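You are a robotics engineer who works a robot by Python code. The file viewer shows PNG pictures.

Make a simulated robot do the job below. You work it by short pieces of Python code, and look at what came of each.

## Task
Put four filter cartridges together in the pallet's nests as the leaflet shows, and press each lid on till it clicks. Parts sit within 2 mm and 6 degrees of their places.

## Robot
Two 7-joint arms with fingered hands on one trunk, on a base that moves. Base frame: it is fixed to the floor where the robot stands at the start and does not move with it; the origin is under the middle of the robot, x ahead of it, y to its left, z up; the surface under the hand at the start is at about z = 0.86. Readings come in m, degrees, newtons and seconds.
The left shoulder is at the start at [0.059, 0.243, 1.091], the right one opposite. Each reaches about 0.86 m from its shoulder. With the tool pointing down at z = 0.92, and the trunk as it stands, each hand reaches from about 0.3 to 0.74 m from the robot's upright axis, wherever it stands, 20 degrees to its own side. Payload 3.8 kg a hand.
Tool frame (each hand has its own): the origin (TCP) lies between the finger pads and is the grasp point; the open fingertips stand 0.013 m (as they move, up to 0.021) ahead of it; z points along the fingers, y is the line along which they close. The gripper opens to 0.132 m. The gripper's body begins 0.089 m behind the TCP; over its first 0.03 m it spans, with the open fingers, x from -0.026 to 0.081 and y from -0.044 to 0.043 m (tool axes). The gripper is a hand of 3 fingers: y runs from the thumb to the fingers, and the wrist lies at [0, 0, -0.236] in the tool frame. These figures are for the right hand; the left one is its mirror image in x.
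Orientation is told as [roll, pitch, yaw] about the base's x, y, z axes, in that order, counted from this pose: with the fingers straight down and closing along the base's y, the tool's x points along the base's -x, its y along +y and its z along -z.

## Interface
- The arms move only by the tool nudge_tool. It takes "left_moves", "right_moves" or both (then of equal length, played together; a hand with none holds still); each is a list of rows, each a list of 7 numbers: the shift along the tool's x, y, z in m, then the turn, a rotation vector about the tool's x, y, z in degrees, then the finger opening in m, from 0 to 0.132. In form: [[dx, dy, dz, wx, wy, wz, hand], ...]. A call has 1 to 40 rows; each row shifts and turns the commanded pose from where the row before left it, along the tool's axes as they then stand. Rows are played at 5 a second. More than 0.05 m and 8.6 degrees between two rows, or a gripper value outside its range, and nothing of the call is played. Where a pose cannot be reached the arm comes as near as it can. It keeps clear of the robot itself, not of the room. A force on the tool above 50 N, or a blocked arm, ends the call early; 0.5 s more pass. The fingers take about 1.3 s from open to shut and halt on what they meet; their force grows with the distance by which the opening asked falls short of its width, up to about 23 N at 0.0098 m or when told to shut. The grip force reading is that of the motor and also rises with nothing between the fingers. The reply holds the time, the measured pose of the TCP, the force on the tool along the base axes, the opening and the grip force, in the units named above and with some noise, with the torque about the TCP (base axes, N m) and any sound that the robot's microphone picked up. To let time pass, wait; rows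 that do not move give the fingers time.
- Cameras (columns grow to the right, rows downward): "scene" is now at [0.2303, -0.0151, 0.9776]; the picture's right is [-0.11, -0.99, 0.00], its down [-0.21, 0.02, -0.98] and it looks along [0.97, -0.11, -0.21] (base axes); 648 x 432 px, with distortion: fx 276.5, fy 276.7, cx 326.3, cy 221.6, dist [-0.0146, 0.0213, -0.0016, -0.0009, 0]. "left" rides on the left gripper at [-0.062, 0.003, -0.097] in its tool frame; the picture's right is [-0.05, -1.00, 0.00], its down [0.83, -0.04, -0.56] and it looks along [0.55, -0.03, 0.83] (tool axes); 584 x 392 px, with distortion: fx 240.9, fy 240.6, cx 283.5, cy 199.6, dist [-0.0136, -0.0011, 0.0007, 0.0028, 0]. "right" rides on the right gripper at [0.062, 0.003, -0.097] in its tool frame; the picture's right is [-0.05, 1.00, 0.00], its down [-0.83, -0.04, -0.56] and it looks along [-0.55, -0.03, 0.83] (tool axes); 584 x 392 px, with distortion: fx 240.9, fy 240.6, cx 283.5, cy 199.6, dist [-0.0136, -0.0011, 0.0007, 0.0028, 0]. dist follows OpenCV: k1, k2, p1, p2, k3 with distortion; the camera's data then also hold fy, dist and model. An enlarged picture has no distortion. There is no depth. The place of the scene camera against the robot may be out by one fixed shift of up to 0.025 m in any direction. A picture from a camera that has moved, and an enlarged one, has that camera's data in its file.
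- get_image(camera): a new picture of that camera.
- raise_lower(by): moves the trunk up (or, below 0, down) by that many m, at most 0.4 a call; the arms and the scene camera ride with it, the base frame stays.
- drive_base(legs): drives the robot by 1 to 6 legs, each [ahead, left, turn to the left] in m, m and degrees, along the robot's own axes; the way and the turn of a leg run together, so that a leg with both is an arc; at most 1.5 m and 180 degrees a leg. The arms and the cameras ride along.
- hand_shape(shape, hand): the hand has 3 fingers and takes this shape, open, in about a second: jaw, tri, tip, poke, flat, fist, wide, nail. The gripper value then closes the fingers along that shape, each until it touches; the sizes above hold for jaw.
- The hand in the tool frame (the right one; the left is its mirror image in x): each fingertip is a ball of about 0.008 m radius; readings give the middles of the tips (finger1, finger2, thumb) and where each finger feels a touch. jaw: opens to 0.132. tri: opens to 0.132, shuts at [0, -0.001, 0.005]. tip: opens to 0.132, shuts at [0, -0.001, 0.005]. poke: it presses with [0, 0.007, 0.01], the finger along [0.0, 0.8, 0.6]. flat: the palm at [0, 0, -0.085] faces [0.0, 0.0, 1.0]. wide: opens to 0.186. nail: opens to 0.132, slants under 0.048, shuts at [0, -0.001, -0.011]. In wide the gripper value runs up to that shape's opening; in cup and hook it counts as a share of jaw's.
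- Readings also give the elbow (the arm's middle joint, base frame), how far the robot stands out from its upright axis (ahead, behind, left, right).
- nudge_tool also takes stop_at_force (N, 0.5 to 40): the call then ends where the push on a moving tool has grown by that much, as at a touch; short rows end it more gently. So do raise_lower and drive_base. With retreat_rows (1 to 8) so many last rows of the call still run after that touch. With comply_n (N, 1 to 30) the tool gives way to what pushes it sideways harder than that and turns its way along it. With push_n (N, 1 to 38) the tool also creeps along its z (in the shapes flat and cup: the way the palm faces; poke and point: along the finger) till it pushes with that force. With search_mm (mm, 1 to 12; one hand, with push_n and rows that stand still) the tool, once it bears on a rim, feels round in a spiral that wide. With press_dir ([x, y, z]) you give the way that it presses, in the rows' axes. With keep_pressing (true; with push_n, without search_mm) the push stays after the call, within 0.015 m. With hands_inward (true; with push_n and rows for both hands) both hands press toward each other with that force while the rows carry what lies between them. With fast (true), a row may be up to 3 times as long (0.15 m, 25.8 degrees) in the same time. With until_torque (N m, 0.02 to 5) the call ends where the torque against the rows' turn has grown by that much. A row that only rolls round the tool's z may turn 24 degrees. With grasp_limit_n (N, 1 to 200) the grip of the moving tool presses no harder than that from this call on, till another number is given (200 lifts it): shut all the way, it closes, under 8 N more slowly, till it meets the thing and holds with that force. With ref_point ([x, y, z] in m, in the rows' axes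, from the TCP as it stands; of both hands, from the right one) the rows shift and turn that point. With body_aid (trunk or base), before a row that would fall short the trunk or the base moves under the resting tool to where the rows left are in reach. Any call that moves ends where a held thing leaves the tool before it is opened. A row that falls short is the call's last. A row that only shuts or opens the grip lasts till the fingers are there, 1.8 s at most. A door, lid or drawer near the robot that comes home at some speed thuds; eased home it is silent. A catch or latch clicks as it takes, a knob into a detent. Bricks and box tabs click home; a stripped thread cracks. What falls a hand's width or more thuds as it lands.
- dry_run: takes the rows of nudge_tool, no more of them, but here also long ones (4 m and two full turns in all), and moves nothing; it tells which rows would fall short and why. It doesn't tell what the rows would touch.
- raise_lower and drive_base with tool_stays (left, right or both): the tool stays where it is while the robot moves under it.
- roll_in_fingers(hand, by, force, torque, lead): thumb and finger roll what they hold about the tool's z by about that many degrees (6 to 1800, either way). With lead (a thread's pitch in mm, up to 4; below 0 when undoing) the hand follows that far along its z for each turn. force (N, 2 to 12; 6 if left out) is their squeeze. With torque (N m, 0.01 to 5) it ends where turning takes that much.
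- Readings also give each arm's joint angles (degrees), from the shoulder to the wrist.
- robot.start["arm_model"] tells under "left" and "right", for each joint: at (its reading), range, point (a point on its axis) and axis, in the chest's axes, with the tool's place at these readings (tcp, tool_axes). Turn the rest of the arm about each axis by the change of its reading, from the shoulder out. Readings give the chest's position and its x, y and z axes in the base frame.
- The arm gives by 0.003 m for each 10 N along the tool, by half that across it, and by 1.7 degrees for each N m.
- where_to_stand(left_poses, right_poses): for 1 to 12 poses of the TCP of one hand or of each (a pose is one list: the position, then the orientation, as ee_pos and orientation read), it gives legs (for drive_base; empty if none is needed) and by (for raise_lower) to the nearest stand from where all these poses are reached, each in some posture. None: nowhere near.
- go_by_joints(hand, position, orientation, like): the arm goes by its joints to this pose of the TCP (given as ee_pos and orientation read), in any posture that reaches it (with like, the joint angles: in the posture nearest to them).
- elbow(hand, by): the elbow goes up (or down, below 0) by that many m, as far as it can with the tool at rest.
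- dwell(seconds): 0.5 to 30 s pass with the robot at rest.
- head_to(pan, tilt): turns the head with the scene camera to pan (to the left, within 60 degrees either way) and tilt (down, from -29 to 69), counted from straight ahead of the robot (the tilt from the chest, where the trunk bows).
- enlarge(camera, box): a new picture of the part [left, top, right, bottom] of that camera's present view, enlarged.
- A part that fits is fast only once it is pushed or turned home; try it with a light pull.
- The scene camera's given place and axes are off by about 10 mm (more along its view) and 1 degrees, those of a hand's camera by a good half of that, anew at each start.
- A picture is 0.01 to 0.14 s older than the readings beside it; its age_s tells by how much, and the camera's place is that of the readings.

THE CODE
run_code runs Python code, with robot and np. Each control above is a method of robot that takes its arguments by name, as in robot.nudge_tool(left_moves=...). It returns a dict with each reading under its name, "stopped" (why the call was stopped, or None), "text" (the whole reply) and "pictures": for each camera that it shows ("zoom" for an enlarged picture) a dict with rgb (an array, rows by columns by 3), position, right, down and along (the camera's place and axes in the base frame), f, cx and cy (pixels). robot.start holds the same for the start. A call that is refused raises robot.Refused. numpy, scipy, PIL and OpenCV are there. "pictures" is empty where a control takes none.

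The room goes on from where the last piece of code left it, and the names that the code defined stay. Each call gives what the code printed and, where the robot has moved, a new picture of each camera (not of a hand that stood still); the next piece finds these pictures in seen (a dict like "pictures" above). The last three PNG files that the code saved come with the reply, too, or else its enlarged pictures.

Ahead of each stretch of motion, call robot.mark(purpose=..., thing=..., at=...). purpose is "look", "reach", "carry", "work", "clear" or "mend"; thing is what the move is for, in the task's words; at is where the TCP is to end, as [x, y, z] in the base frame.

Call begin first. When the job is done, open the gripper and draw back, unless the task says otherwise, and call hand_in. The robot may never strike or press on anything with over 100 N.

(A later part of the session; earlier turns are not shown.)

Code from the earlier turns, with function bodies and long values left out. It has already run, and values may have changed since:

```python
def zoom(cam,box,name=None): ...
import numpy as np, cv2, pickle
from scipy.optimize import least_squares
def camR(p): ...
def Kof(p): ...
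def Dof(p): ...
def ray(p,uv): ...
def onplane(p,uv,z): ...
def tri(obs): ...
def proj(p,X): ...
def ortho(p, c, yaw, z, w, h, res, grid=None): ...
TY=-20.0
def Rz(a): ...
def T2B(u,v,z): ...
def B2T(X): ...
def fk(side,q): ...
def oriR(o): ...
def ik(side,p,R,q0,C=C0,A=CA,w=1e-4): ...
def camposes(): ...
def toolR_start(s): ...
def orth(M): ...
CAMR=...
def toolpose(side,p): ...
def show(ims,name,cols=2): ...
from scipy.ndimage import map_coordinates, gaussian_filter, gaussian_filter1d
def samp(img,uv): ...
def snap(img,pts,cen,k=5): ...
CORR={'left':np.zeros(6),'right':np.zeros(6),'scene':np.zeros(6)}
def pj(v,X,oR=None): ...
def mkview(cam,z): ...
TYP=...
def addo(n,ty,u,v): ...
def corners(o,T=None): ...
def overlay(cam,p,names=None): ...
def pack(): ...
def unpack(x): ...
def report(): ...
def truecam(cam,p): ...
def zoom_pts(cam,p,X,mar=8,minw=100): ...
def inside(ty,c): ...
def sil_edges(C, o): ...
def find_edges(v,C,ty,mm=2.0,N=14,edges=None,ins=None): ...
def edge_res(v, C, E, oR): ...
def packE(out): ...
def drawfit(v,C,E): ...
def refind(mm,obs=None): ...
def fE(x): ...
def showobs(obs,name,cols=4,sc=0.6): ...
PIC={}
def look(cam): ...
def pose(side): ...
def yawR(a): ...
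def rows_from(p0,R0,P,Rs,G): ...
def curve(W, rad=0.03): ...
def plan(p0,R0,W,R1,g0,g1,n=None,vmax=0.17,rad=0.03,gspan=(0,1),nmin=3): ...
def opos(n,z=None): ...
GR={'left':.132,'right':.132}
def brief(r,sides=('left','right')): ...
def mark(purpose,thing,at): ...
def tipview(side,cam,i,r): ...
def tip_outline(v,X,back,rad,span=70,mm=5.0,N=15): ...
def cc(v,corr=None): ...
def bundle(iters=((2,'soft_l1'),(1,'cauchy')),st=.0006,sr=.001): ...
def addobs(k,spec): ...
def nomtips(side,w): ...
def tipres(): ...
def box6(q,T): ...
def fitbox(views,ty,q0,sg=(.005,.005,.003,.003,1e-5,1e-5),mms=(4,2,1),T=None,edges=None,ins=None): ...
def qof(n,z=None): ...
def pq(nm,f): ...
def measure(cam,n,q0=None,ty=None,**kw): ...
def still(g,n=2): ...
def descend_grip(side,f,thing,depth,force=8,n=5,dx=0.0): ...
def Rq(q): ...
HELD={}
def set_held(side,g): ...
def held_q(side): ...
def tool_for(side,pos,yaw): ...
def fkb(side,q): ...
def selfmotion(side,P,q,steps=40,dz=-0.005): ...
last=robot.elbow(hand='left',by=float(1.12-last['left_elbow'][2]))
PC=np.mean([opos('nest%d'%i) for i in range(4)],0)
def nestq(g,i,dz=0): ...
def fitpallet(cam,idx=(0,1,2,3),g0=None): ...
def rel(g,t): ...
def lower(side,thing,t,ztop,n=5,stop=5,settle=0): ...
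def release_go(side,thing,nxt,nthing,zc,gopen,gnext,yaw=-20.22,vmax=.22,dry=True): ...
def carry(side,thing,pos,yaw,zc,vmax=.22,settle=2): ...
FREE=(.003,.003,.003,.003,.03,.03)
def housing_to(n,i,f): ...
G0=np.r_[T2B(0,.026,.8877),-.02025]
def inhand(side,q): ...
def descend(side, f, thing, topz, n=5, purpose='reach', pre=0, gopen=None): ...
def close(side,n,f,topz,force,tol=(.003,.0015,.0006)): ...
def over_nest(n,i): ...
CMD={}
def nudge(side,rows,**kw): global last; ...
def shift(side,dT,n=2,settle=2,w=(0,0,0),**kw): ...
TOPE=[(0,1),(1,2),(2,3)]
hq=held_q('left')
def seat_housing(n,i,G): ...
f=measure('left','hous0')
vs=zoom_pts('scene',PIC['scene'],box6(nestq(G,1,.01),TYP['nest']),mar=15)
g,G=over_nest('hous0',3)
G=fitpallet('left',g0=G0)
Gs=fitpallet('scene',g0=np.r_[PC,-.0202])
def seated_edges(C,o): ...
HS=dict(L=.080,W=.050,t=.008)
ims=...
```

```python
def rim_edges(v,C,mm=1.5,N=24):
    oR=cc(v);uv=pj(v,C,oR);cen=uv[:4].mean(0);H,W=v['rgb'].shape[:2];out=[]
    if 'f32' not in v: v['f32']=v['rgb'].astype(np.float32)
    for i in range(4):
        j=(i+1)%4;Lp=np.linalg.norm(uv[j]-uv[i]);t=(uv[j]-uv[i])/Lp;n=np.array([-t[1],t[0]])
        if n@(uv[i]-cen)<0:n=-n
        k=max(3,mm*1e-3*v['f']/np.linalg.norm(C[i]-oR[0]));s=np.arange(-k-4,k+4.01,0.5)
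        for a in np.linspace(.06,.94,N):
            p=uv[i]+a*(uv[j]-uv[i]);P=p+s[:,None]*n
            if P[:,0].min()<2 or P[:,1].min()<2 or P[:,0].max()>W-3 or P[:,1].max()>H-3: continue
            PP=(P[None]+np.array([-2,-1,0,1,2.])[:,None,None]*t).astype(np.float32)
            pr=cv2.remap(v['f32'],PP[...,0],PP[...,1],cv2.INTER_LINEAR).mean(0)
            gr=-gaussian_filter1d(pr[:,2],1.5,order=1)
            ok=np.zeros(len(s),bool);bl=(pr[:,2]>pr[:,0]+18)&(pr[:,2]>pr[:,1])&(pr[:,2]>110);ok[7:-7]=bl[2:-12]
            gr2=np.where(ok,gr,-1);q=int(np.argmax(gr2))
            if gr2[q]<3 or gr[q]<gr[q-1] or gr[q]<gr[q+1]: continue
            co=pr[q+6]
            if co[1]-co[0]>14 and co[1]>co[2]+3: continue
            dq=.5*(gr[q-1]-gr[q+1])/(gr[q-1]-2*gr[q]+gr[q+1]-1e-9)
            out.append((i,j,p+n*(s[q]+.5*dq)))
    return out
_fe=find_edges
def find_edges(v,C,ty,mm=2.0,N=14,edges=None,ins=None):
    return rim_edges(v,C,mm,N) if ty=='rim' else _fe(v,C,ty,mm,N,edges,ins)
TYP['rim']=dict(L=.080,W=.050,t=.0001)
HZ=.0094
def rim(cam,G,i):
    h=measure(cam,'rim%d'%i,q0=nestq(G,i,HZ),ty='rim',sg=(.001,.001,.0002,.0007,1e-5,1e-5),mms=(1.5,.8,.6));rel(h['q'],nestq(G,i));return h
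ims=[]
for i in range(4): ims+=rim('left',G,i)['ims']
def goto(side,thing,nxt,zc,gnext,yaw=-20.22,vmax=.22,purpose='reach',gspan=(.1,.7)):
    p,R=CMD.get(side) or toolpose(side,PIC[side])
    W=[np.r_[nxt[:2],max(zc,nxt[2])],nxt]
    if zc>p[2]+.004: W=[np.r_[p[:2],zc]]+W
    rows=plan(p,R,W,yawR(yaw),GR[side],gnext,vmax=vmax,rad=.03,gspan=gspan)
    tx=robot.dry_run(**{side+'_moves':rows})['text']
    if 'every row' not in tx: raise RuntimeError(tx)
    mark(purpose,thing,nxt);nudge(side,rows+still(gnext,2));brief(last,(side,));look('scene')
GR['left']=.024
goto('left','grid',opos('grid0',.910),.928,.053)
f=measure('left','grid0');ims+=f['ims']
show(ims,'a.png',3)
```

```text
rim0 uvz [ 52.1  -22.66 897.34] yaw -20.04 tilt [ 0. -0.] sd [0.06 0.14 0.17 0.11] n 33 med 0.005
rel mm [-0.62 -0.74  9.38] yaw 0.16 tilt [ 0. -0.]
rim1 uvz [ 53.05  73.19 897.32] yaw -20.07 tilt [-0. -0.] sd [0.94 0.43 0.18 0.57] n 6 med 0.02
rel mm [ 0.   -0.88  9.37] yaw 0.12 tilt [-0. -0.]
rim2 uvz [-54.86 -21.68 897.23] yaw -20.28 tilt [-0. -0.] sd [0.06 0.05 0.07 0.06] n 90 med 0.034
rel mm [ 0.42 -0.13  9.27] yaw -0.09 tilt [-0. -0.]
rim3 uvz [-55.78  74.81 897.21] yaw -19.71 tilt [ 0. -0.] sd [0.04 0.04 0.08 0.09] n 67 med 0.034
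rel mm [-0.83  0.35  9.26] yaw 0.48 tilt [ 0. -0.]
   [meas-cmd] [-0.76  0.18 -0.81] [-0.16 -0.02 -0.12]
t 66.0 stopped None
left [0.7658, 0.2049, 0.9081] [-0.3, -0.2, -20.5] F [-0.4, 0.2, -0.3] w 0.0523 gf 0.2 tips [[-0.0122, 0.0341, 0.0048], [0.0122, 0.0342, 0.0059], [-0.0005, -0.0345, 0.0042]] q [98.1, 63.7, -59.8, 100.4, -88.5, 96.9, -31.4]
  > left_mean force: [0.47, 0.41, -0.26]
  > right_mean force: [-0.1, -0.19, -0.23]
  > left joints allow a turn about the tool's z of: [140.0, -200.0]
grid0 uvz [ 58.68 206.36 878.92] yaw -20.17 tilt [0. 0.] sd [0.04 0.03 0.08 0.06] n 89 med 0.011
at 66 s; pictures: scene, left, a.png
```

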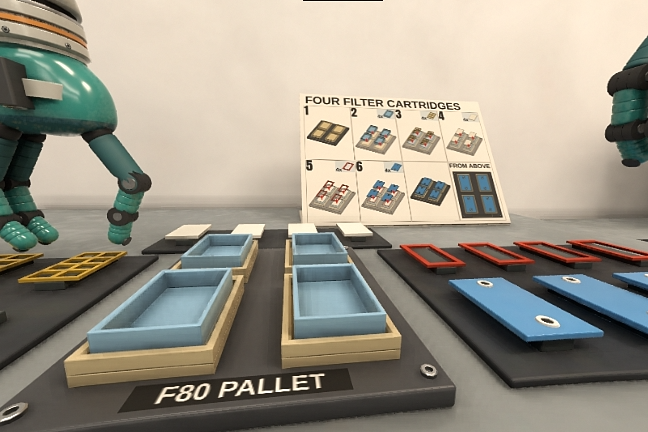

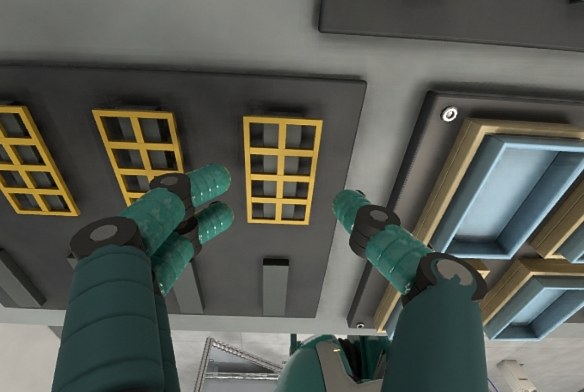

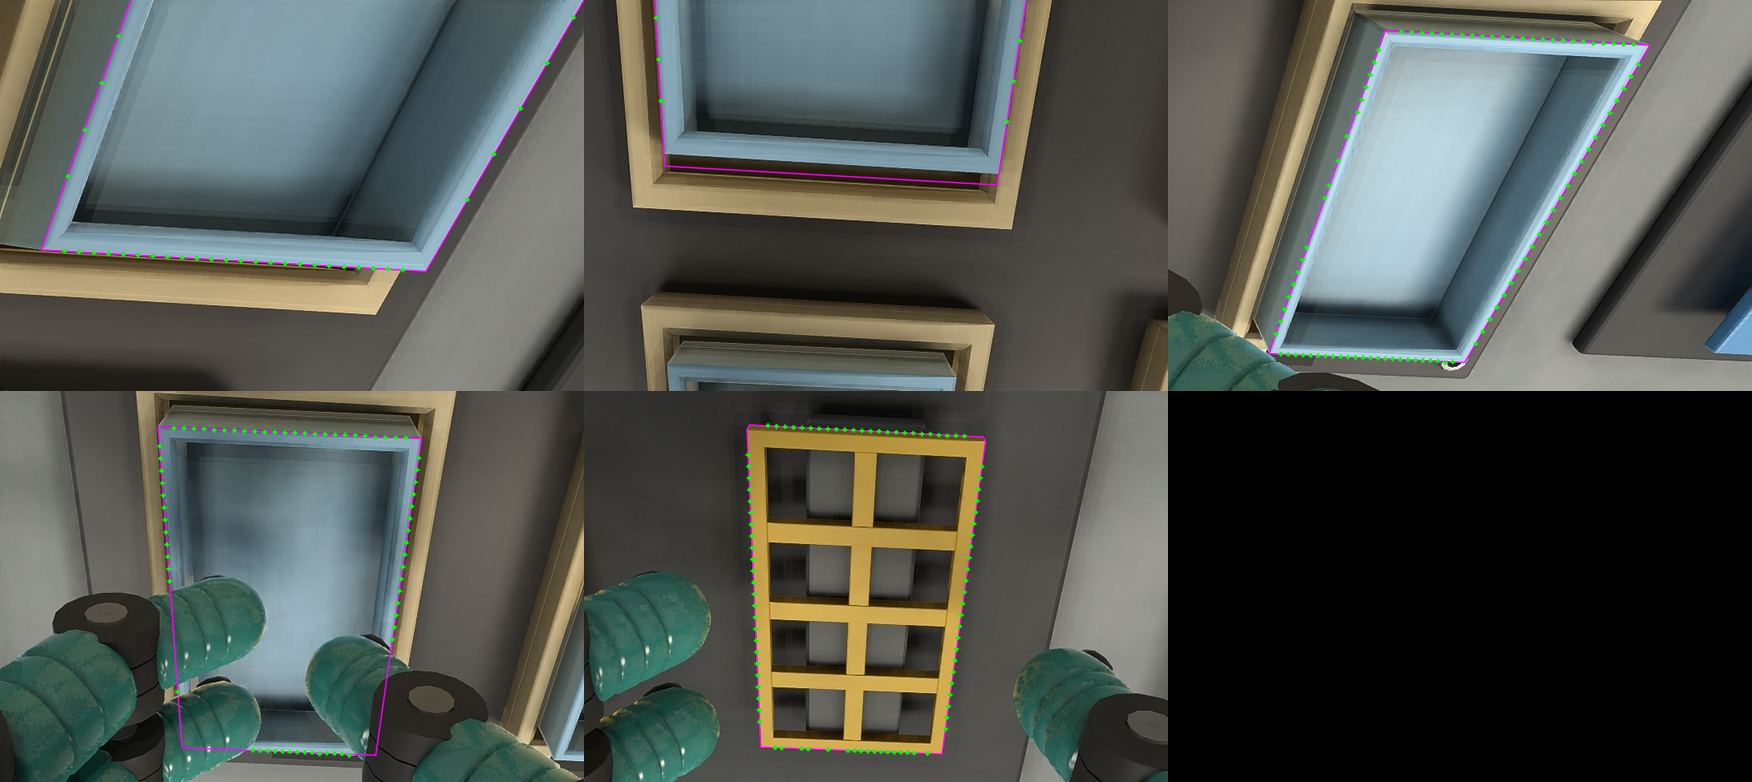

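```python
def descend(side,f,thing,topz,n=5,purpose='reach',stop=4):
    q=f['q'];p,R=toolpose(side,PIC[side]);R1=yawR(q[3]*1000);tgt=q[:3]+[0,0,topz];g=GR[side]
    mark(purpose,thing,tgt)
    rows=plan(p,R,[tgt+[0,0,.6*(p[2]-tgt[2])],tgt],R1,g,g,n=n,rad=.01)
    nudge(side,rows+still(g,1),**({'stop_at_force':stop} if stop else {}));look('scene')
    if last['stopped']: brief(last,(side,))
descend('left',f,'grid',.0034);brief(last,('left',))
f=measure('left','grid0',q0=f['q'],sg=(.004,.004,.003,.003,.003,.003));d,w=inhand('left',f['q']);print(d*1000,w)
p,R=toolpose('left',PIC['left']);ims=f['ims']
for t in nomtips('left',.053)[[1,2]]:
    v=zoom_pts('scene',PIC['scene'],p+R@t+.012*np.r_[np.eye(3),-np.eye(3)],mar=5,minw=108);im=v['rgb'].copy()
    cv2.circle(im,tuple(int(x) for x in pj(v,p+R@t)),3,(255,255,0),-1);ims.append(im)
show(ims,'a.png',3)
```

```text
[meas-cmd] [ 0.74 -0.72 -0.86] [-0.4  -0.05 -0.31]
t 67.8 stopped None
left [0.7659, 0.2065, 0.8811] [-0.2, -0.2, -20.4] F [0.3, -0.1, 0.1] w 0.0523 gf 0.1 tips [[-0.0122, 0.0341, 0.0048], [0.0122, 0.0342, 0.0059], [-0.0005, -0.0345, 0.0042]] q [95.5, 63.3, -60.8, 100.8, -90.8, 94.3, -31.6]
  > left joints allow a turn about the tool's z of: [140.0, -200.0]
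grid0 uvz [ 60.68 205.68 878.67] yaw -20.25 tilt [-0.01  0.11] sd [0.05 0.03 0.09 0.06] n 92 med 0.012
[-0.5078  0.1529  3.6073] [-0.2296  0.1437 -0.1113]
at 68 s; pictures: scene, left, a.png
```

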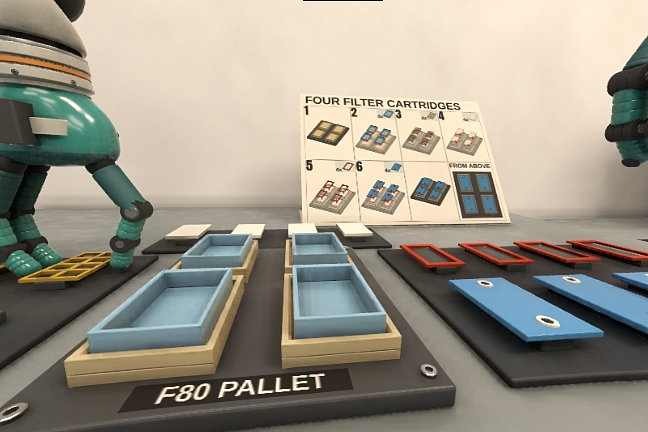

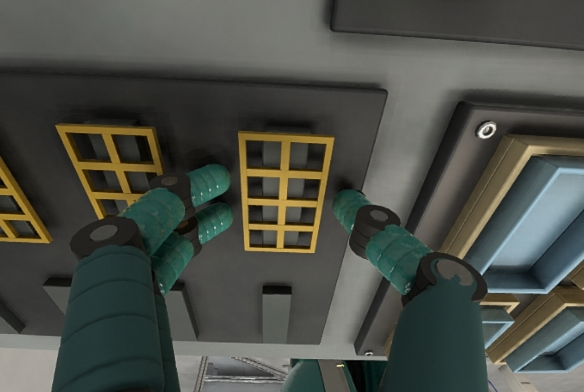

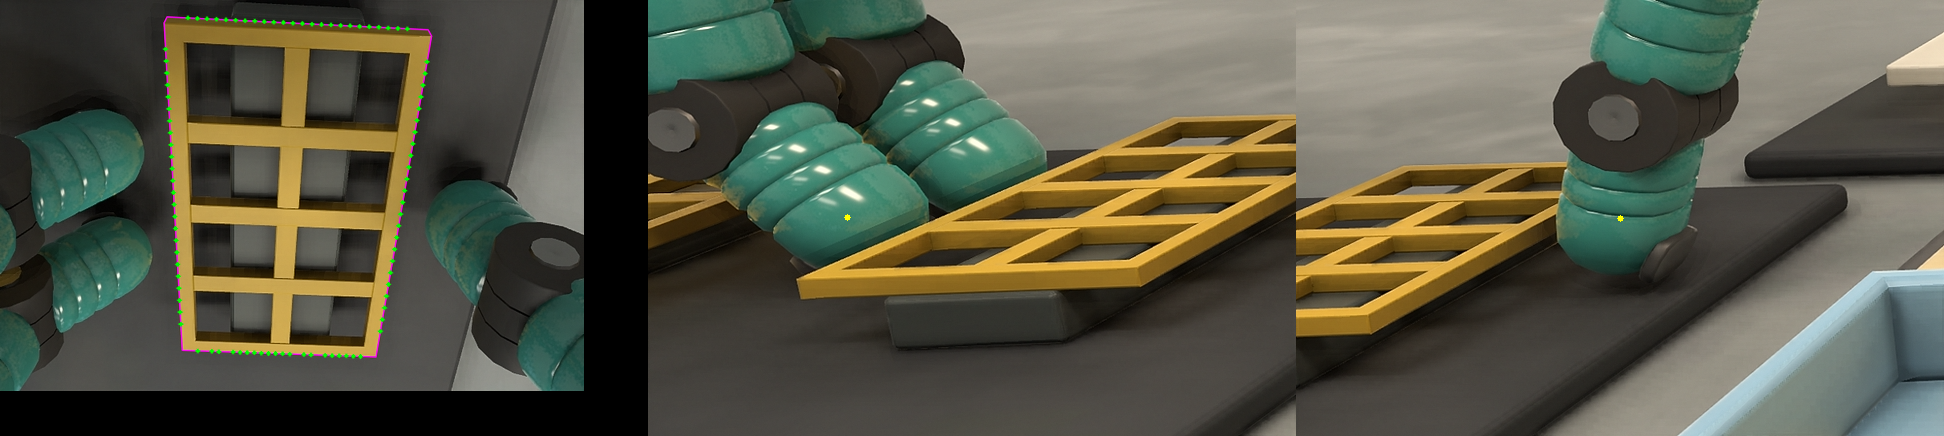

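```python
def side_check(side,n,f,w,idx=(2,)):
    fs=measure('scene',n,q0=f['q'],sg=(.003,.003,.003,.001,1e-5,1e-5));p,R=toolpose(side,PIC[side]);off=fs['q'][:3]-f['q'][:3];ims=fs['ims']
    for i in idx:
        X=p+R@nomtips(side,w)[i]+off;rad=.0088 if i==2 else .008
        v=zoom_pts('scene',PIC['scene'],X+.012*np.r_[np.eye(3),-np.eye(3)],mar=5,minw=108)
        nn,px=tip_outline(v,X,R@np.array([0,.5*(1 if i<2 else -1),-.87]),rad,span=85,mm=3,N=21);o,Rc=cc(v)
        def F(x): return np.r_[(np.linalg.norm(np.cross(nn,Rc@(X+x-o)),axis=1)-rad)/.0002,x[:2]/.0005]
        s=least_squares(F,np.zeros(3),loss='cauchy',x_scale=.001);print('tip',i,'offset mm',(s.x*1000).round(2),'ball below top',round((fs['q'][2]-X[2]-s.x[2])*1000,2),(s.fun[:-2]*.2).round(1))
        im=v['rgb'].copy()
        for q in px: cv2.circle(im,(int(q[0]),int(q[1])),2,(255,0,0),-1)
        ims.append(im)
    return ims
show(side_check('left','grid0',f,.0523,(2,1)),'a.png',3)
```

```text
grid0 uvz [ 58.37 204.03 877.86] yaw -20.17 tilt [-0.01  0.11] sd [0.48 0.17 0.16 0.2 ] n 64 med 0.035
tip 2 offset mm [ 0.06 -0.29  1.33] ball below top -0.88 [-1.4 -0.5 -0.   0.  -0.1  0.   0.   0.   0.   0.1  0.1 -0.  -0.   0.1 -0.1 -0.1 -0.1]
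tip 1 offset mm [ 0.07 -0.35  1.94] ball below top -0.4 [ 0.3  0.3 -0.1 -1.1 -1.8  0.   0.2 -0.1  0. ]
at 68 s; pictures: a.png
```

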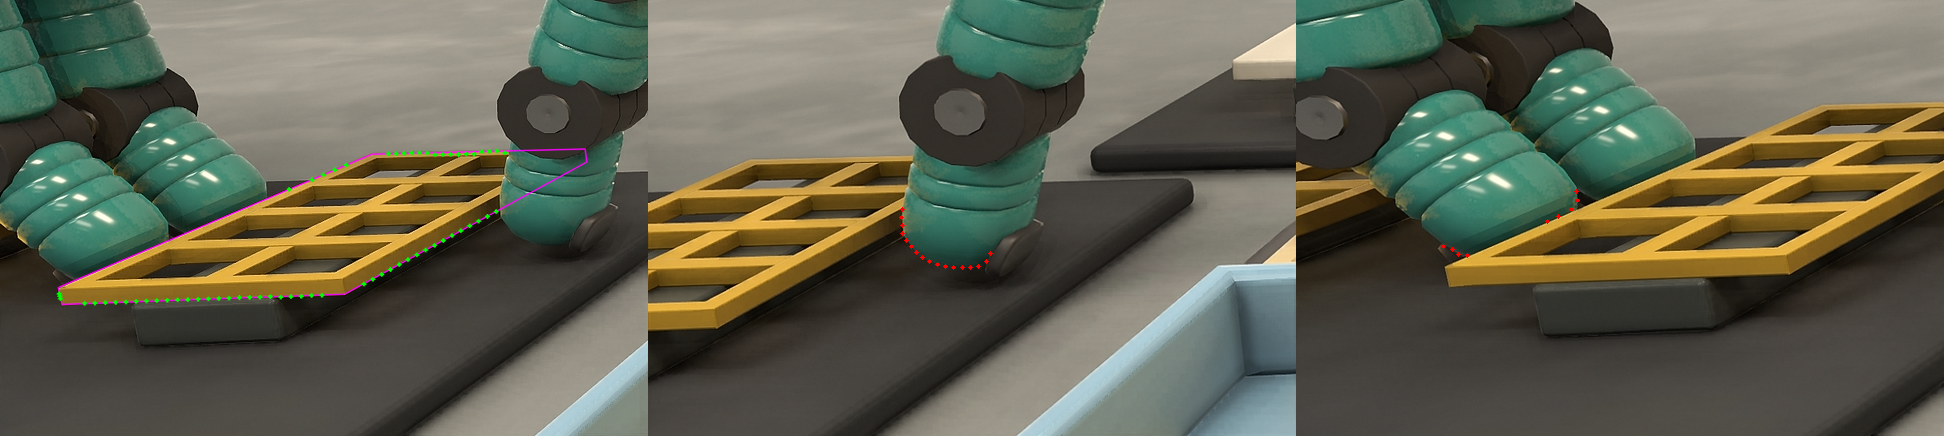

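```python
CORR['left'][:3]+=CAMR['left']@np.array([0,0,.0014]);G0[2]=.8865
p,R=toolpose('left',PIC['left']);mark('reach','grid',p-[0,0,.002])
shift('left',(0.0003,0,-.0020),n=2,settle=1,stop_at_force=4);brief(last,('left',));look('scene')
f=measure('left','grid0',q0=f['q']-[0,0,.0014,0,0,0],sg=(.004,.004,.003,.003,.003,.003));d,w=inhand('left',f['q']);print(d*1000,w)
ims=side_check('left','grid0',f,.0523,(2,))
if .0022<d[2]<.0037:
    nudge('left',still(0.,1),grasp_limit_n=6);brief(last,('left',));look('scene')
    g=measure('left','grid0',q0=f['q'],sg=FREE);set_held('left',g);ims+=g['ims']
    ims.append(zoom_pts('scene',PIC['scene'],box6(g['q'],TYP['nest']),mar=5)['rgb'])
show(ims,'a.png',2)
```

```text
[meas-cmd] [ 1.47 -0.32 -0.56] [-0.35 -0.23 -0.28]
t 68.7 stopped None
left [0.766, 0.2082, 0.88] [-0.2, -0.2, -20.4] F [0.0, 0.2, 1.2] w 0.0523 gf 0.1 tips [[-0.0122, 0.0341, 0.0048], [0.0122, 0.0342, 0.0059], [-0.0005, -0.0345, 0.0042]] q [95.3, 63.4, -60.8, 100.9, -90.9, 94.3, -31.7]
  > left_touch: [[-0.0099, 0.0333, 0.0143], -, -]
  > left joints allow a turn about the tool's z of: [140.0, -200.0]
grid0 uvz [ 61.68 205.17 876.73] yaw -20.2 tilt [-0.    0.03] sd [0.05 0.03 0.09 0.06] n 95 med 0.012
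[-0.4813 -0.7742  3.8558] [-0.1843  0.2392 -0.1287]
grid0 uvz [ 62.31 206.98 876.33] yaw -19.64 tilt [-0.    0.03] sd [0.65 0.2  0.2  0.22] n 63 med 0.076
tip 2 offset mm [ 0.08 -0.7   0.14] ball below top 0.09 [-1.7 -2.  -2.  -1.6 -1.1  0.1 -0.1 -0.1 -0.1  0.   0.1  0.1  0.2  0.1 -0.1 -0.   0.  -0.2 -0.2 -0.1  0. ]
at 69 s; pictures: scene, a.png
```

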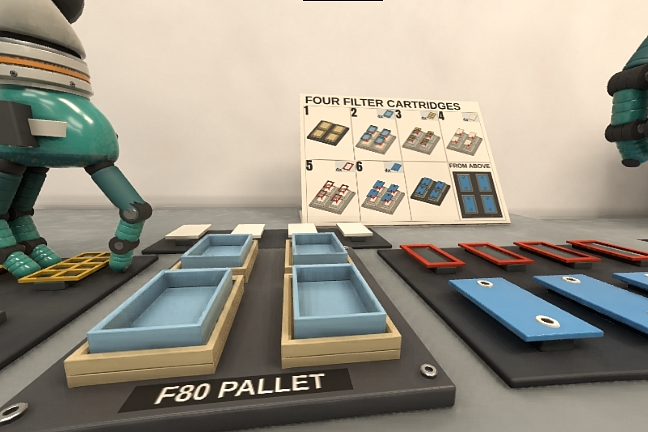

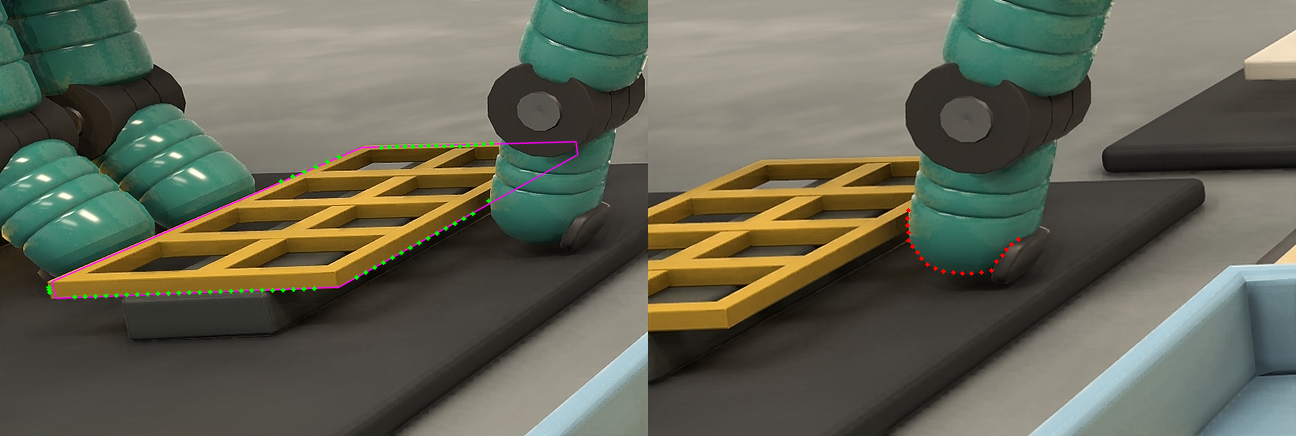

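```python
p,R=toolpose('left',PIC['left']);d=R.T@(Rz(TY)@np.array([0,-.0008,-.0008]))
nudge('left',[[float(x) for x in d]+[0,0,0,GR['left']]]+still(0.,1),grasp_limit_n=6);brief(last,('left',));look('scene')
g=measure('left','grid0',q0=f['q'],sg=FREE);set_held('left',g);ims=g['ims']
ims.append(zoom_pts('scene',PIC['scene'],box6(g['q'],TYP['nest']),mar=5)['rgb'])
show(ims,'a.png',2)
```

```text
[meas-cmd] [1.35 0.04 0.21] [-0.09 -0.25  0.19]
t 70.1 stopped None
left [0.7658, 0.2079, 0.88] [0.1, -0.1, -19.9] F [0.3, -0.1, 2.5] w 0.0384 gf 6.5 tips [[-0.0118, 0.0276, 0.0046], [0.0127, 0.0279, 0.0052], [0.0004, -0.0269, 0.0035]] q [95.5, 63.2, -60.9, 100.8, -91.0, 94.5, -31.0]
  > left_touch: [[-0.0109, 0.0229, 0.0073], [0.0118, 0.0246, 0.0106], [0.0007, -0.0206, 0.0047]]
  > left joints allow a turn about the tool's z of: [140.0, -200.0]
grid0 uvz [ 61.66 206.5  877.01] yaw -19.47 tilt [-0.62 -0.18] sd [0.06 0.03 0.11 0.07] n 78 med 0.015
in hand mm [-0.58  0.98  3.55] rot [ 0.69  0.05 -0.4 ]
at 70 s; pictures: scene, left, a.png
```

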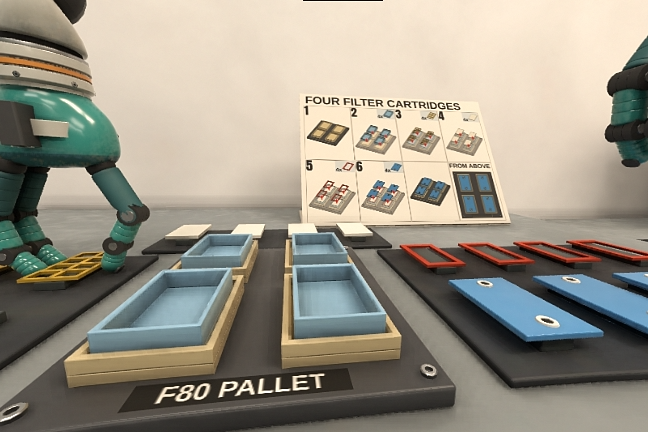

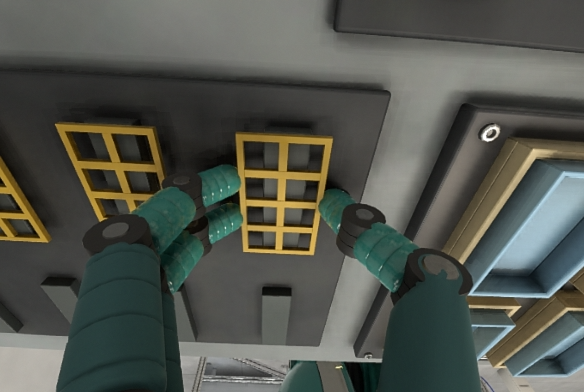

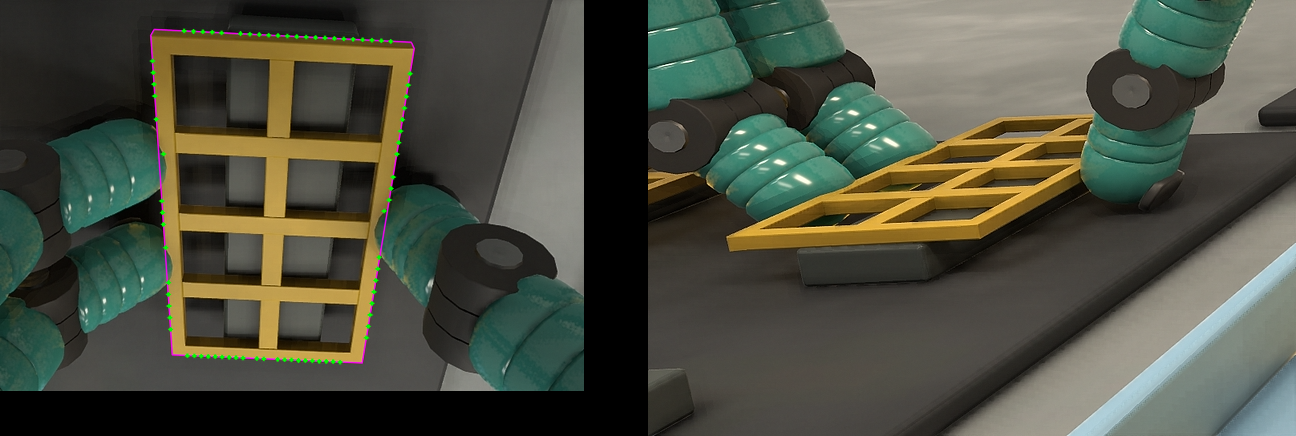

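```python
p,R=toolpose('left',PIC['left']);mark('carry','grid',p+[0,0,.008])
shift('left',(0,0,.008),n=3,settle=3);brief(last,('left',));look('scene')
g=measure('left','grid0',q0=held_q('left'),sg=FREE);set_held('left',g);ims=g['ims']
ims+=side_check('left','grid0',g,.0384,(2,))
show(ims,'a.png',3)
```

```text
[meas-cmd] [ 0.35 -1.12 -1.19] [-0.27 -0.26  0.25]
t 71.4 stopped None
left [0.7663, 0.2077, 0.8876] [-0.1, -0.1, -19.9] F [0.0, -0.4, 0.0] w 0.0379 gf 6.2 tips [[-0.0118, 0.0276, 0.0046], [0.0127, 0.0279, 0.0052], [0.0004, -0.0269, 0.0035]] q [96.1, 63.3, -60.5, 100.7, -90.4, 95.0, -31.0]
  > left_mean force: [-0.35, 0.17, 0.29]
  > left_touch: [[-0.012, 0.0221, 0.0054], [0.0107, 0.0207, 0.0047], [0.0002, -0.0198, 0.004]]
  > right_mean force: [-0.25, 0.0, -0.35]
  > left joints allow a turn about the tool's z of: [140.0, -200.0]
grid0 uvz [ 60.69 205.35 883.57] yaw -19.47 tilt [-0.98 -0.25] sd [0.06 0.03 0.11 0.07] n 80 med 0.014
in hand mm [-0.57  1.01  3.57] rot [ 0.86 -0.01 -0.34]
grid0 uvz [ 63.67 208.43 883.18] yaw -18.93 tilt [-0.98 -0.25] sd [0.88 0.28 0.26 0.25] n 56 med 0.042
tip 2 offset mm [ 0.02 -0.01  0.09] ball below top 0.48 [-1.3 -1.9 -2.1 -2.1 -1.8 -1.2 -0.1 -0.   0.1  0.1  0.1 -0.   0.   0.1  0.1 -0.1 -0.  -0.1 -0.1 -0.1  0.3]
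at 71 s; pictures: scene, left, a.png
```

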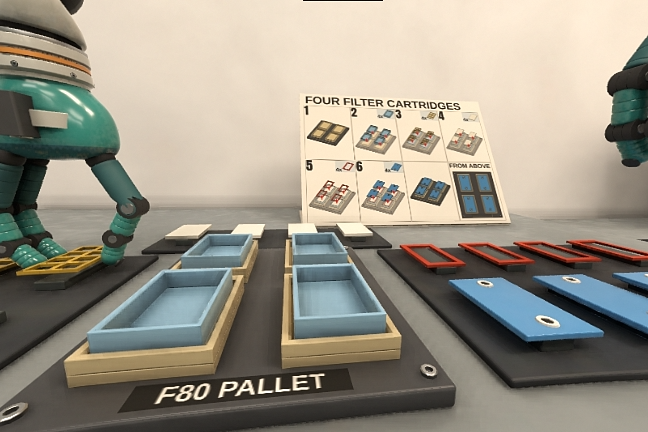

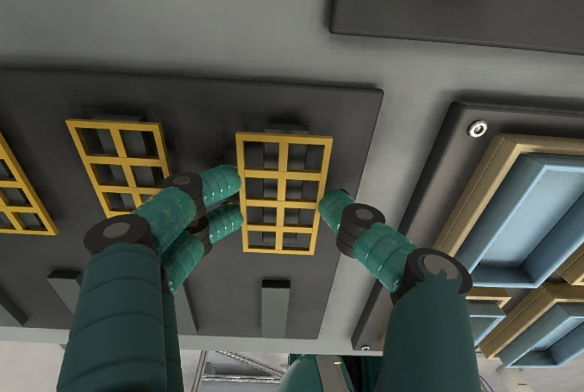

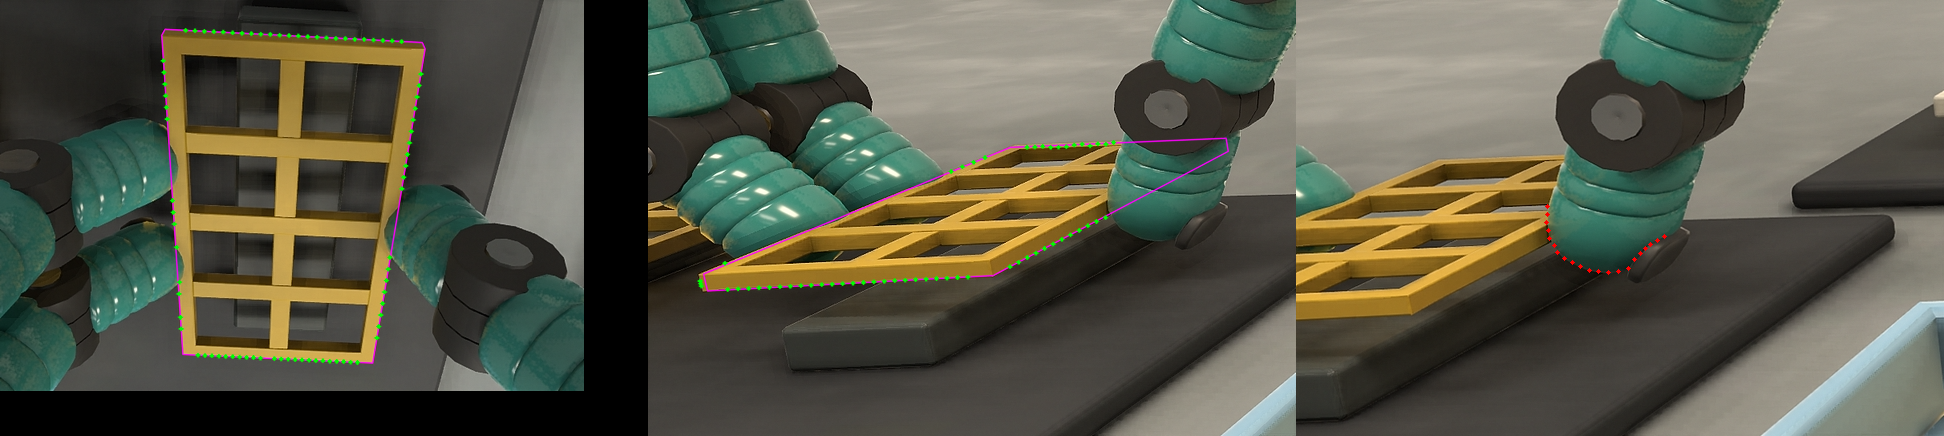

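```python
HOFF={0:(-.0006,-.0007,.1),1:(.0008,-.0008,.1),2:(.0004,-.0001,-.05),3:(-.0008,.00035,.45)}
def housq(G,i,dz=0):
    q=nestq(G,i,HZ+dz);q[:3]+=Rz(G[3]*1000)@np.r_[HOFF[i][:2],0];q[3]+=HOFF[i][2]*.001;return q
def check(side,ty,i,G,show_=True):
    g=measure(side,ty,q0=held_q(side),ty=ty,sg=(.002,.002,.002,.002,.02,.02),mms=(2,1,.7));set_held(side,g)
    G=fitpallet(side,g0=G);t=housq(G,i)
    try:
        h=measure(side,'rim%d'%i,q0=t,ty='rim',sg=(.0005,.0005,.0002,.0004,1e-5,1e-5),mms=(1.2,.7,.6));print('  rim vs stored',((h['q'][:3]-t[:3])@Rz(TY)*1000).round(2));ims=g['ims']+h['ims']
        t=h['q']
    except Exception as ex: print('rim',ex);ims=g['ims']
    d=rel(g['q'],t);return g,G,t,d,ims
def over(side,ty,thing,i,G,dz=.022,zc=.93,vmax=.18):
    t=housq(G,i,dz);carry(side,thing,t[:3],t[3]*1000,zc,vmax=vmax)
    if last['stopped']: raise RuntimeError('stopped')
    return check(side,ty,i,G)
g,G,t,d,ims=over('left','grid','grid',3,G0)
ims.append(zoom_pts('scene',PIC['scene'],box6(g['q'],TYP['nest']),mar=15)['rgb'])
show(ims,'a.png',3)
```

```text
[meas-cmd] [ 0.62 -0.34  0.3 ] [-0.13 -0.37  0.07]
t 73.8 stopped None
left [0.6138, 0.1237, 0.9236] [1.0, -0.1, -20.4] F [-0.6, -0.3, 0.2] w 0.0379 gf 6.0 tips [[-0.0118, 0.0276, 0.0046], [0.0127, 0.0279, 0.0052], [0.0004, -0.0269, 0.0035]] q [105.1, 48.9, -61.7, 117.2, -85.3, 99.7, 1.5]
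  > left_mean force: [0.36, -0.19, -0.14]
  > left_touch: [[-0.0123, 0.0219, 0.0051], [0.0104, 0.0219, 0.0053], [0.0, -0.0211, 0.0033]]
  > right_mean force: [0.29, 0.28, 0.23]
  > left joints allow a turn about the tool's z of: [170.0, -170.0]
at-target mm [-0.1445  1.1262  1.4003] [ 0.1  -0.15 -0.18]
grid uvz [-54.42  75.53 919.89] yaw -20.18 tilt [ 0.34 -0.72] sd [0.07 0.04 0.13 0.09] n 81 med 0.027
in hand mm [-0.87  0.83  2.99] rot [ 0.68 -0.62 -0.14]
pallet [  0.11  26.58 886.45] -20.24 n {0: 26, 1: 30, 2: 42, 3: 63} med 0.038
rim3 uvz [-54.74  75.07 895.79] yaw -19.63 tilt [0. 0.] sd [0.06 0.11 0.17 0.15] n 29 med 0.06
  rim vs stored [-0.25 -0.08 -0.06]
rel mm [ 0.32  0.45 24.1 ] yaw -0.55 tilt [ 0.34 -0.72]
at 74 s; pictures: scene, left, a.png
```

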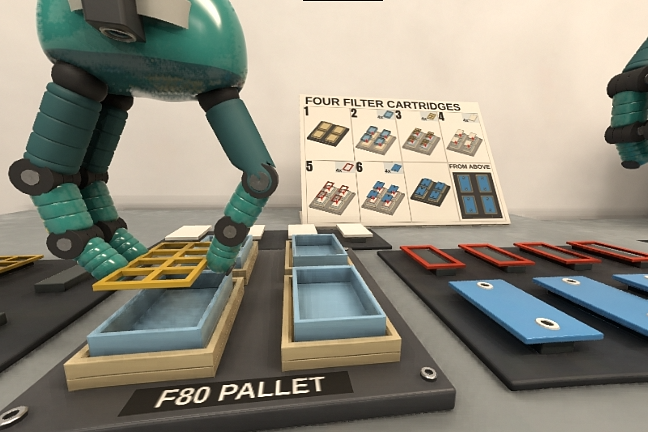

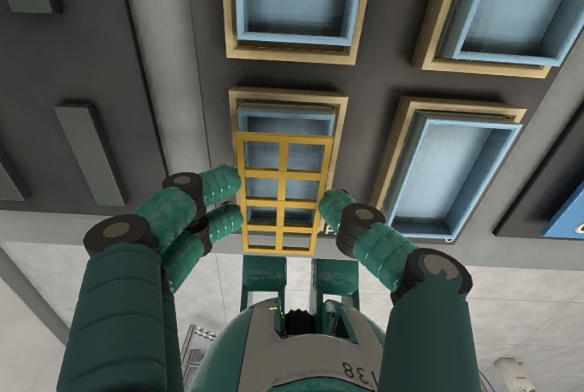

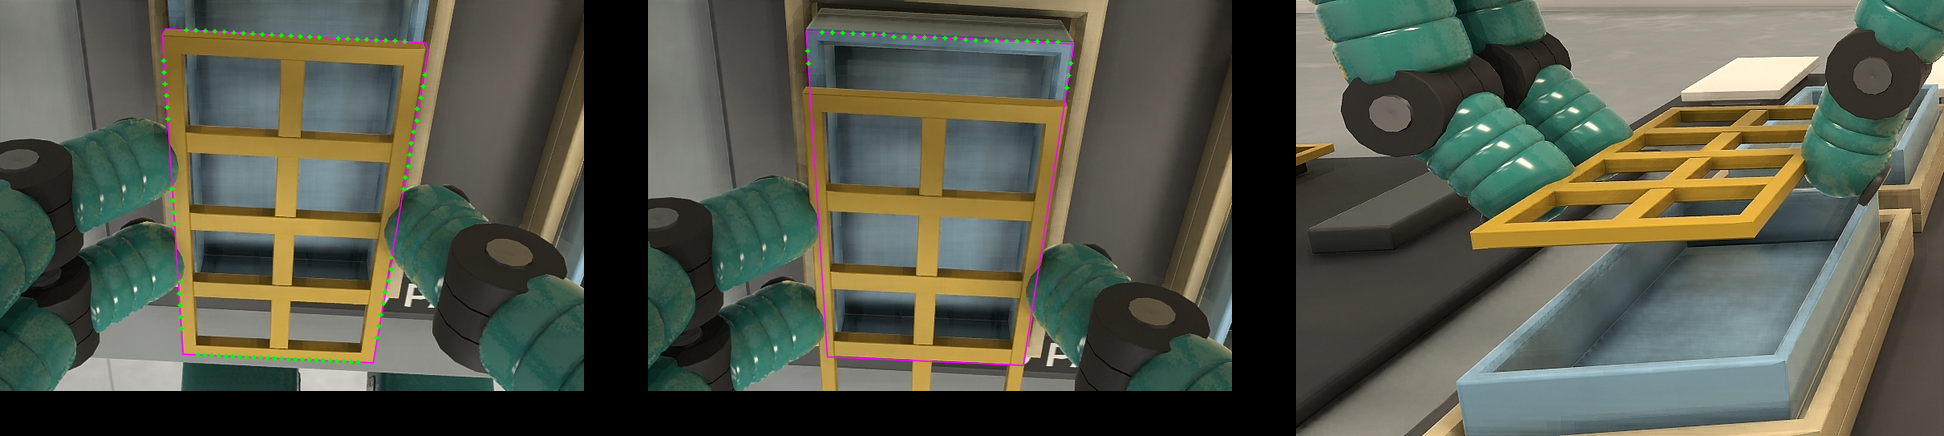

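```python
def aim(t,side,bias=.0003):
    t=t.copy();t[:3]+=Rz(t[3]*1000)@np.array([0,bias,0]);return t
lower('left','grid',aim(t,'left'),t[2]+.0137-.0033,n=4,stop=3,settle=2);look('scene')
g,G,t,d,ims=check('left','grid',3,G)
ims.append(zoom_pts('scene',PIC['scene'],box6(g['q'],TYP['nest']),mar=15)['rgb'])
show(ims,'a.png',3)
```

```text
[meas-cmd] [0.89 0.18 1.25] [-0.15  0.15  0.03]
t 75.2 stopped None
left [0.6128, 0.1233, 0.9091] [0.6, 1.1, -19.8] F [-0.6, -0.8, -0.6] w 0.0379 gf 6.0 tips [[-0.0118, 0.0276, 0.0046], [0.0127, 0.0279, 0.0052], [0.0004, -0.0269, 0.0035]] q [103.3, 49.0, -62.3, 117.0, -86.2, 98.5, 1.0]
  > left_mean force: [0.38, 0.27, -0.05]
  > left_touch: [[-0.0126, 0.0224, 0.005], [0.011, 0.0224, 0.0046], [-0.0004, -0.021, 0.0042]]
  > right_mean force: [-0.54, 0.11, 0.15]
  > left joints allow a turn about the tool's z of: [170.0, -170.0]
grid uvz [-54.81  76.02 906.6 ] yaw -19.45 tilt [-0.21  1.06] sd [0.06 0.04 0.11 0.08] n 82 med 0.012
in hand mm [-0.66  0.92  3.53] rot [ 0.87 -0.09 -0.35]
pallet [ -0.11  25.58 887.4 ] -20.22 n {0: 27, 1: 28, 2: 46, 3: 58} med 0.04
rim3 uvz [-54.92  74.02 896.36] yaw -19.78 tilt [ 0. -0.] sd [0.07 0.05 0.09 0.08] n 50 med 0.027
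  rim vs stored [-0.19 -0.11 -0.43]
rel mm [ 0.12  2.   10.24] yaw 0.33 tilt [-0.21  1.06]
at 75 s; pictures: scene, left, a.png
```

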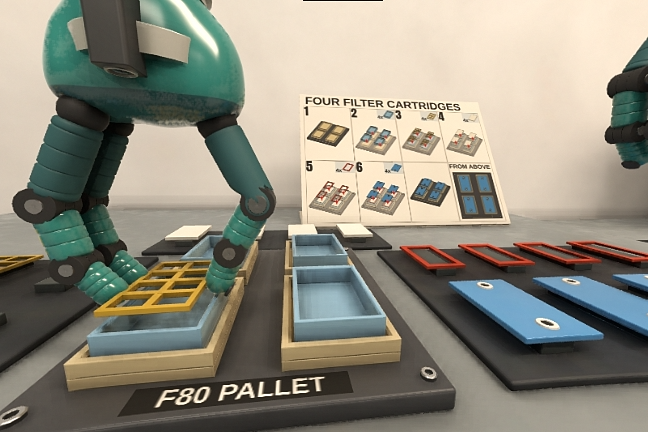

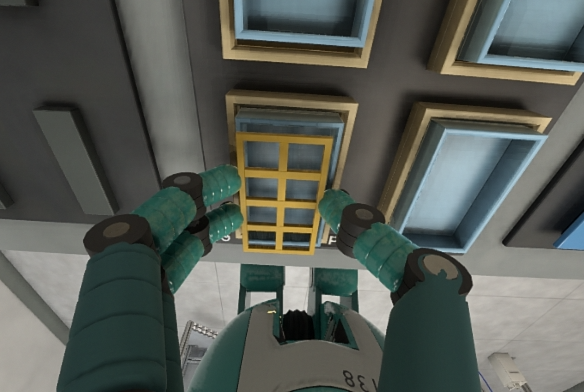

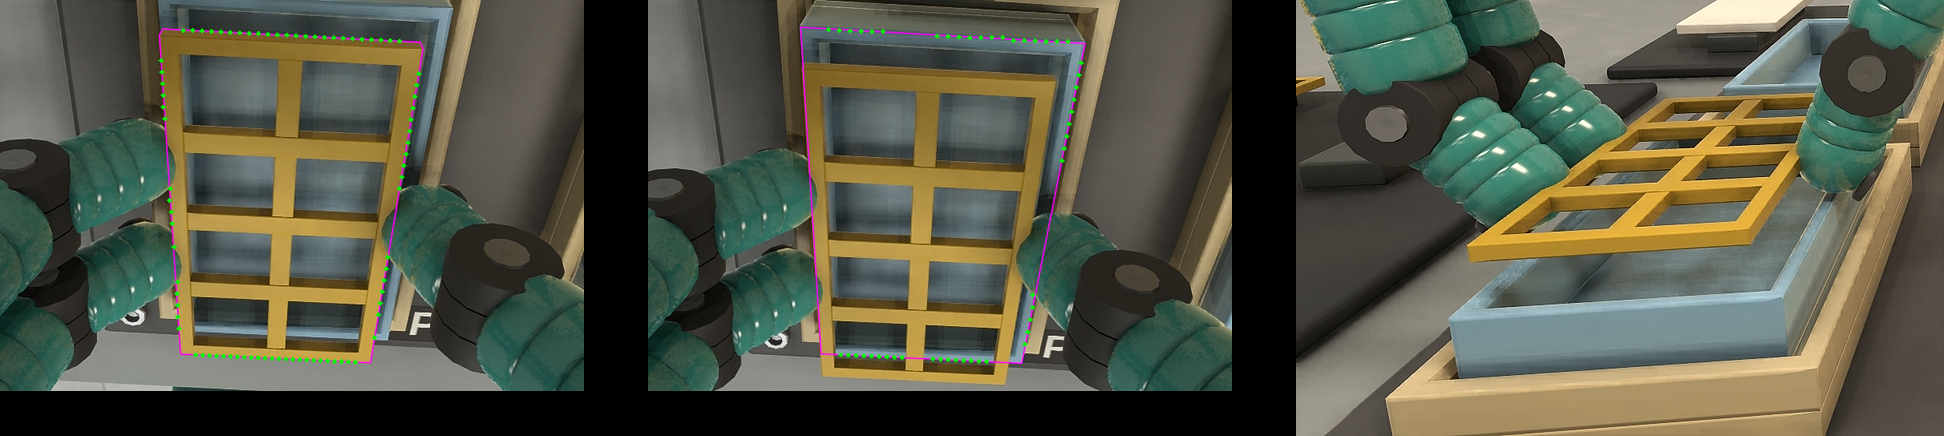

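```python
def check(side,ty,i,G):
    hq=held_q(side)
    g=measure(side,ty,q0=hq,ty=ty,sg=(.002,.002,.002,.002,.02,.02),mms=(2,1,.7))
    dd=(g['q']-hq)*1000;print('  in-hand change',(dd[:3]@Rz(TY)).round(2),dd[3].round(2),np.degrees(dd[4:]/1000).round(2))
    if np.abs(dd[:4]).max()>.8: set_held(side,g)
    else: g['q']=hq
    G=fitpallet(side,g0=G);t=housq(G,i)
    try:
        h=measure(side,'rim%d'%i,q0=t,ty='rim',sg=(.0005,.0005,.0002,.0004,1e-5,1e-5),mms=(1.2,.7,.6));print('  rim vs stored',((h['q'][:3]-t[:3])@Rz(TY)*1000).round(2));ims=g['ims']+h['ims']
        t=h['q']
    except Exception as ex: print('rim',ex);ims=g['ims']
    d=rel(g['q'],t);return g,G,t,d,ims
shift('left',(-d[0]/1000,(.3-d[1])/1000,0),n=2,settle=1);look('scene')
g,G,t,d,ims=check('left','grid',3,G);brief(last,('left',))
show(ims,'a.png',3)
```

```text
[meas-cmd] [ 0.13 -0.24  0.4 ] [-0.17  0.1   0.07]
grid uvz [-55.78  73.67 905.46] yaw -19.46 tilt [0.07 1.14] sd [0.06 0.03 0.11 0.08] n 80 med 0.01
  in-hand change [-0.09 -0.23 -0.29] -0.04 [0.31 0.13]
pallet [ -0.55  25.13 886.72] -20.18 n {0: 30, 1: 28, 2: 38, 3: 58} med 0.031
rim3 uvz [-55.48  73.49 895.45] yaw -19.7 tilt [ 0. -0.] sd [0.06 0.05 0.08 0.08] n 56 med 0.051
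  rim vs stored [-0.28 -0.16 -0.67]
rel mm [-0.2   0.41 10.3 ] yaw 0.28 tilt [-0.23  1.01]
t 75.9 stopped None
left [0.6127, 0.1228, 0.9076] [0.6, 1.1, -19.8] F [0.1, 0.8, 0.0] w 0.0376 gf 6.0 tips [[-0.0118, 0.0276, 0.0046], [0.0127, 0.0279, 0.0052], [0.0004, -0.0276, 0.003]] q [103.4, 48.7, -62.4, 116.8, -86.3, 98.5, 1.2]
  > left_touch: [[-0.012, 0.022, 0.0049], [0.0121, 0.0207, 0.005], [0.0005, -0.0211, 0.0048]]
  > left joints allow a turn about the tool's z of: [170.0, -170.0]
at 76 s; pictures: scene, a.png
```

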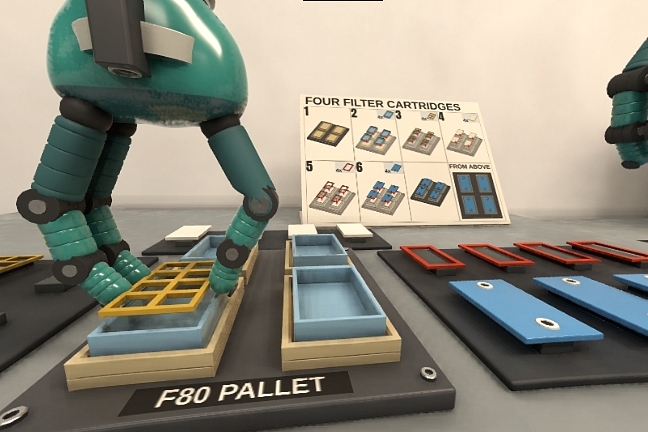

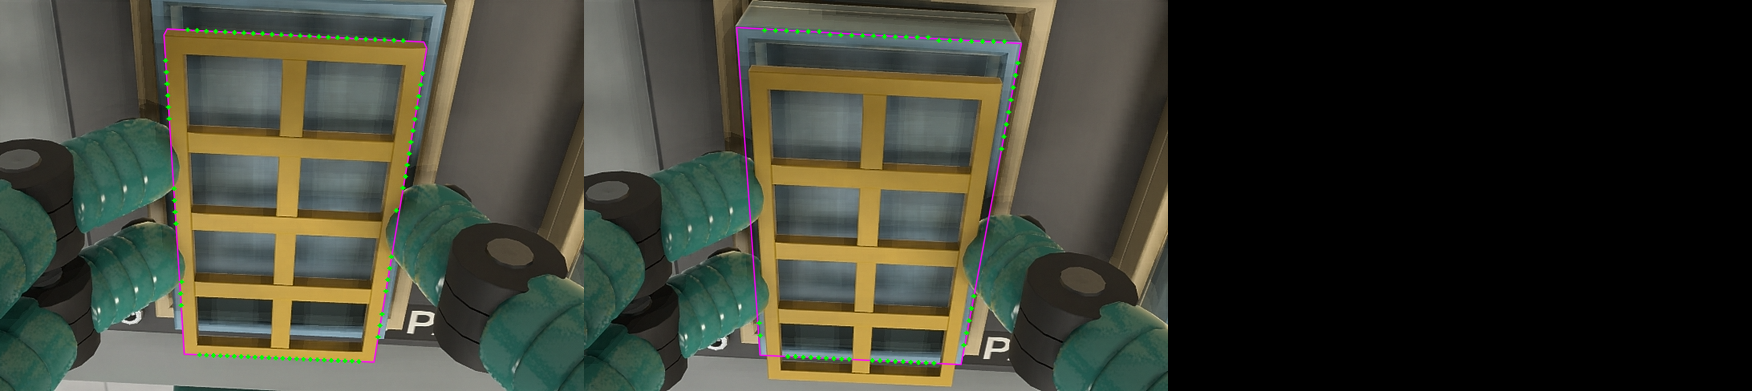

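```python
def let_go(side,thing,gopen=.053):
    p,R=toolpose(side,PIC[side]);mark('clear',thing,p);nudge(side,still(gopen,1));look('scene')
    for l in last['text'].split('\n'):
        if 'sound' in l or 'click' in l or 'thud' in l: print('  >',l)
def seated(side,ty,i,G,top):
    t=housq(G,i);q=t.copy();q[2]+=top
    ims=[zoom_pts(side,PIC[side],box6(t,TYP['nest']),mar=5)['rgb'],zoom_pts('scene',PIC['scene'],box6(t,TYP['nest']),mar=5)['rgb']]
    try:
        g=measure(side,ty+' in',q0=q,ty=ty,sg=(.002,.002,.006,.002,.1,.1),mms=(4,2,1));rel(g['q'],t);ims+=g['ims']
    except Exception as ex: print(ex)
    return ims
let_go('left','grid');ims=seated('left','grid',3,G,-.0107);show(ims,'a.png',3)
```

```text
[meas-cmd] [ 0.23 -0.22  0.39] [-0.17  0.1   0.07]
grid in uvz [-58.18  74.12 883.96] yaw -19.51 tilt [-0.34 -3.06] sd [0.08 0.04 0.15 0.1 ] n 89 med 0.041
rel mm [ -2.98   0.48 -12.16] yaw 0.22 tilt [-0.34 -3.06]
at 77 s; pictures: scene, left, a.png
```

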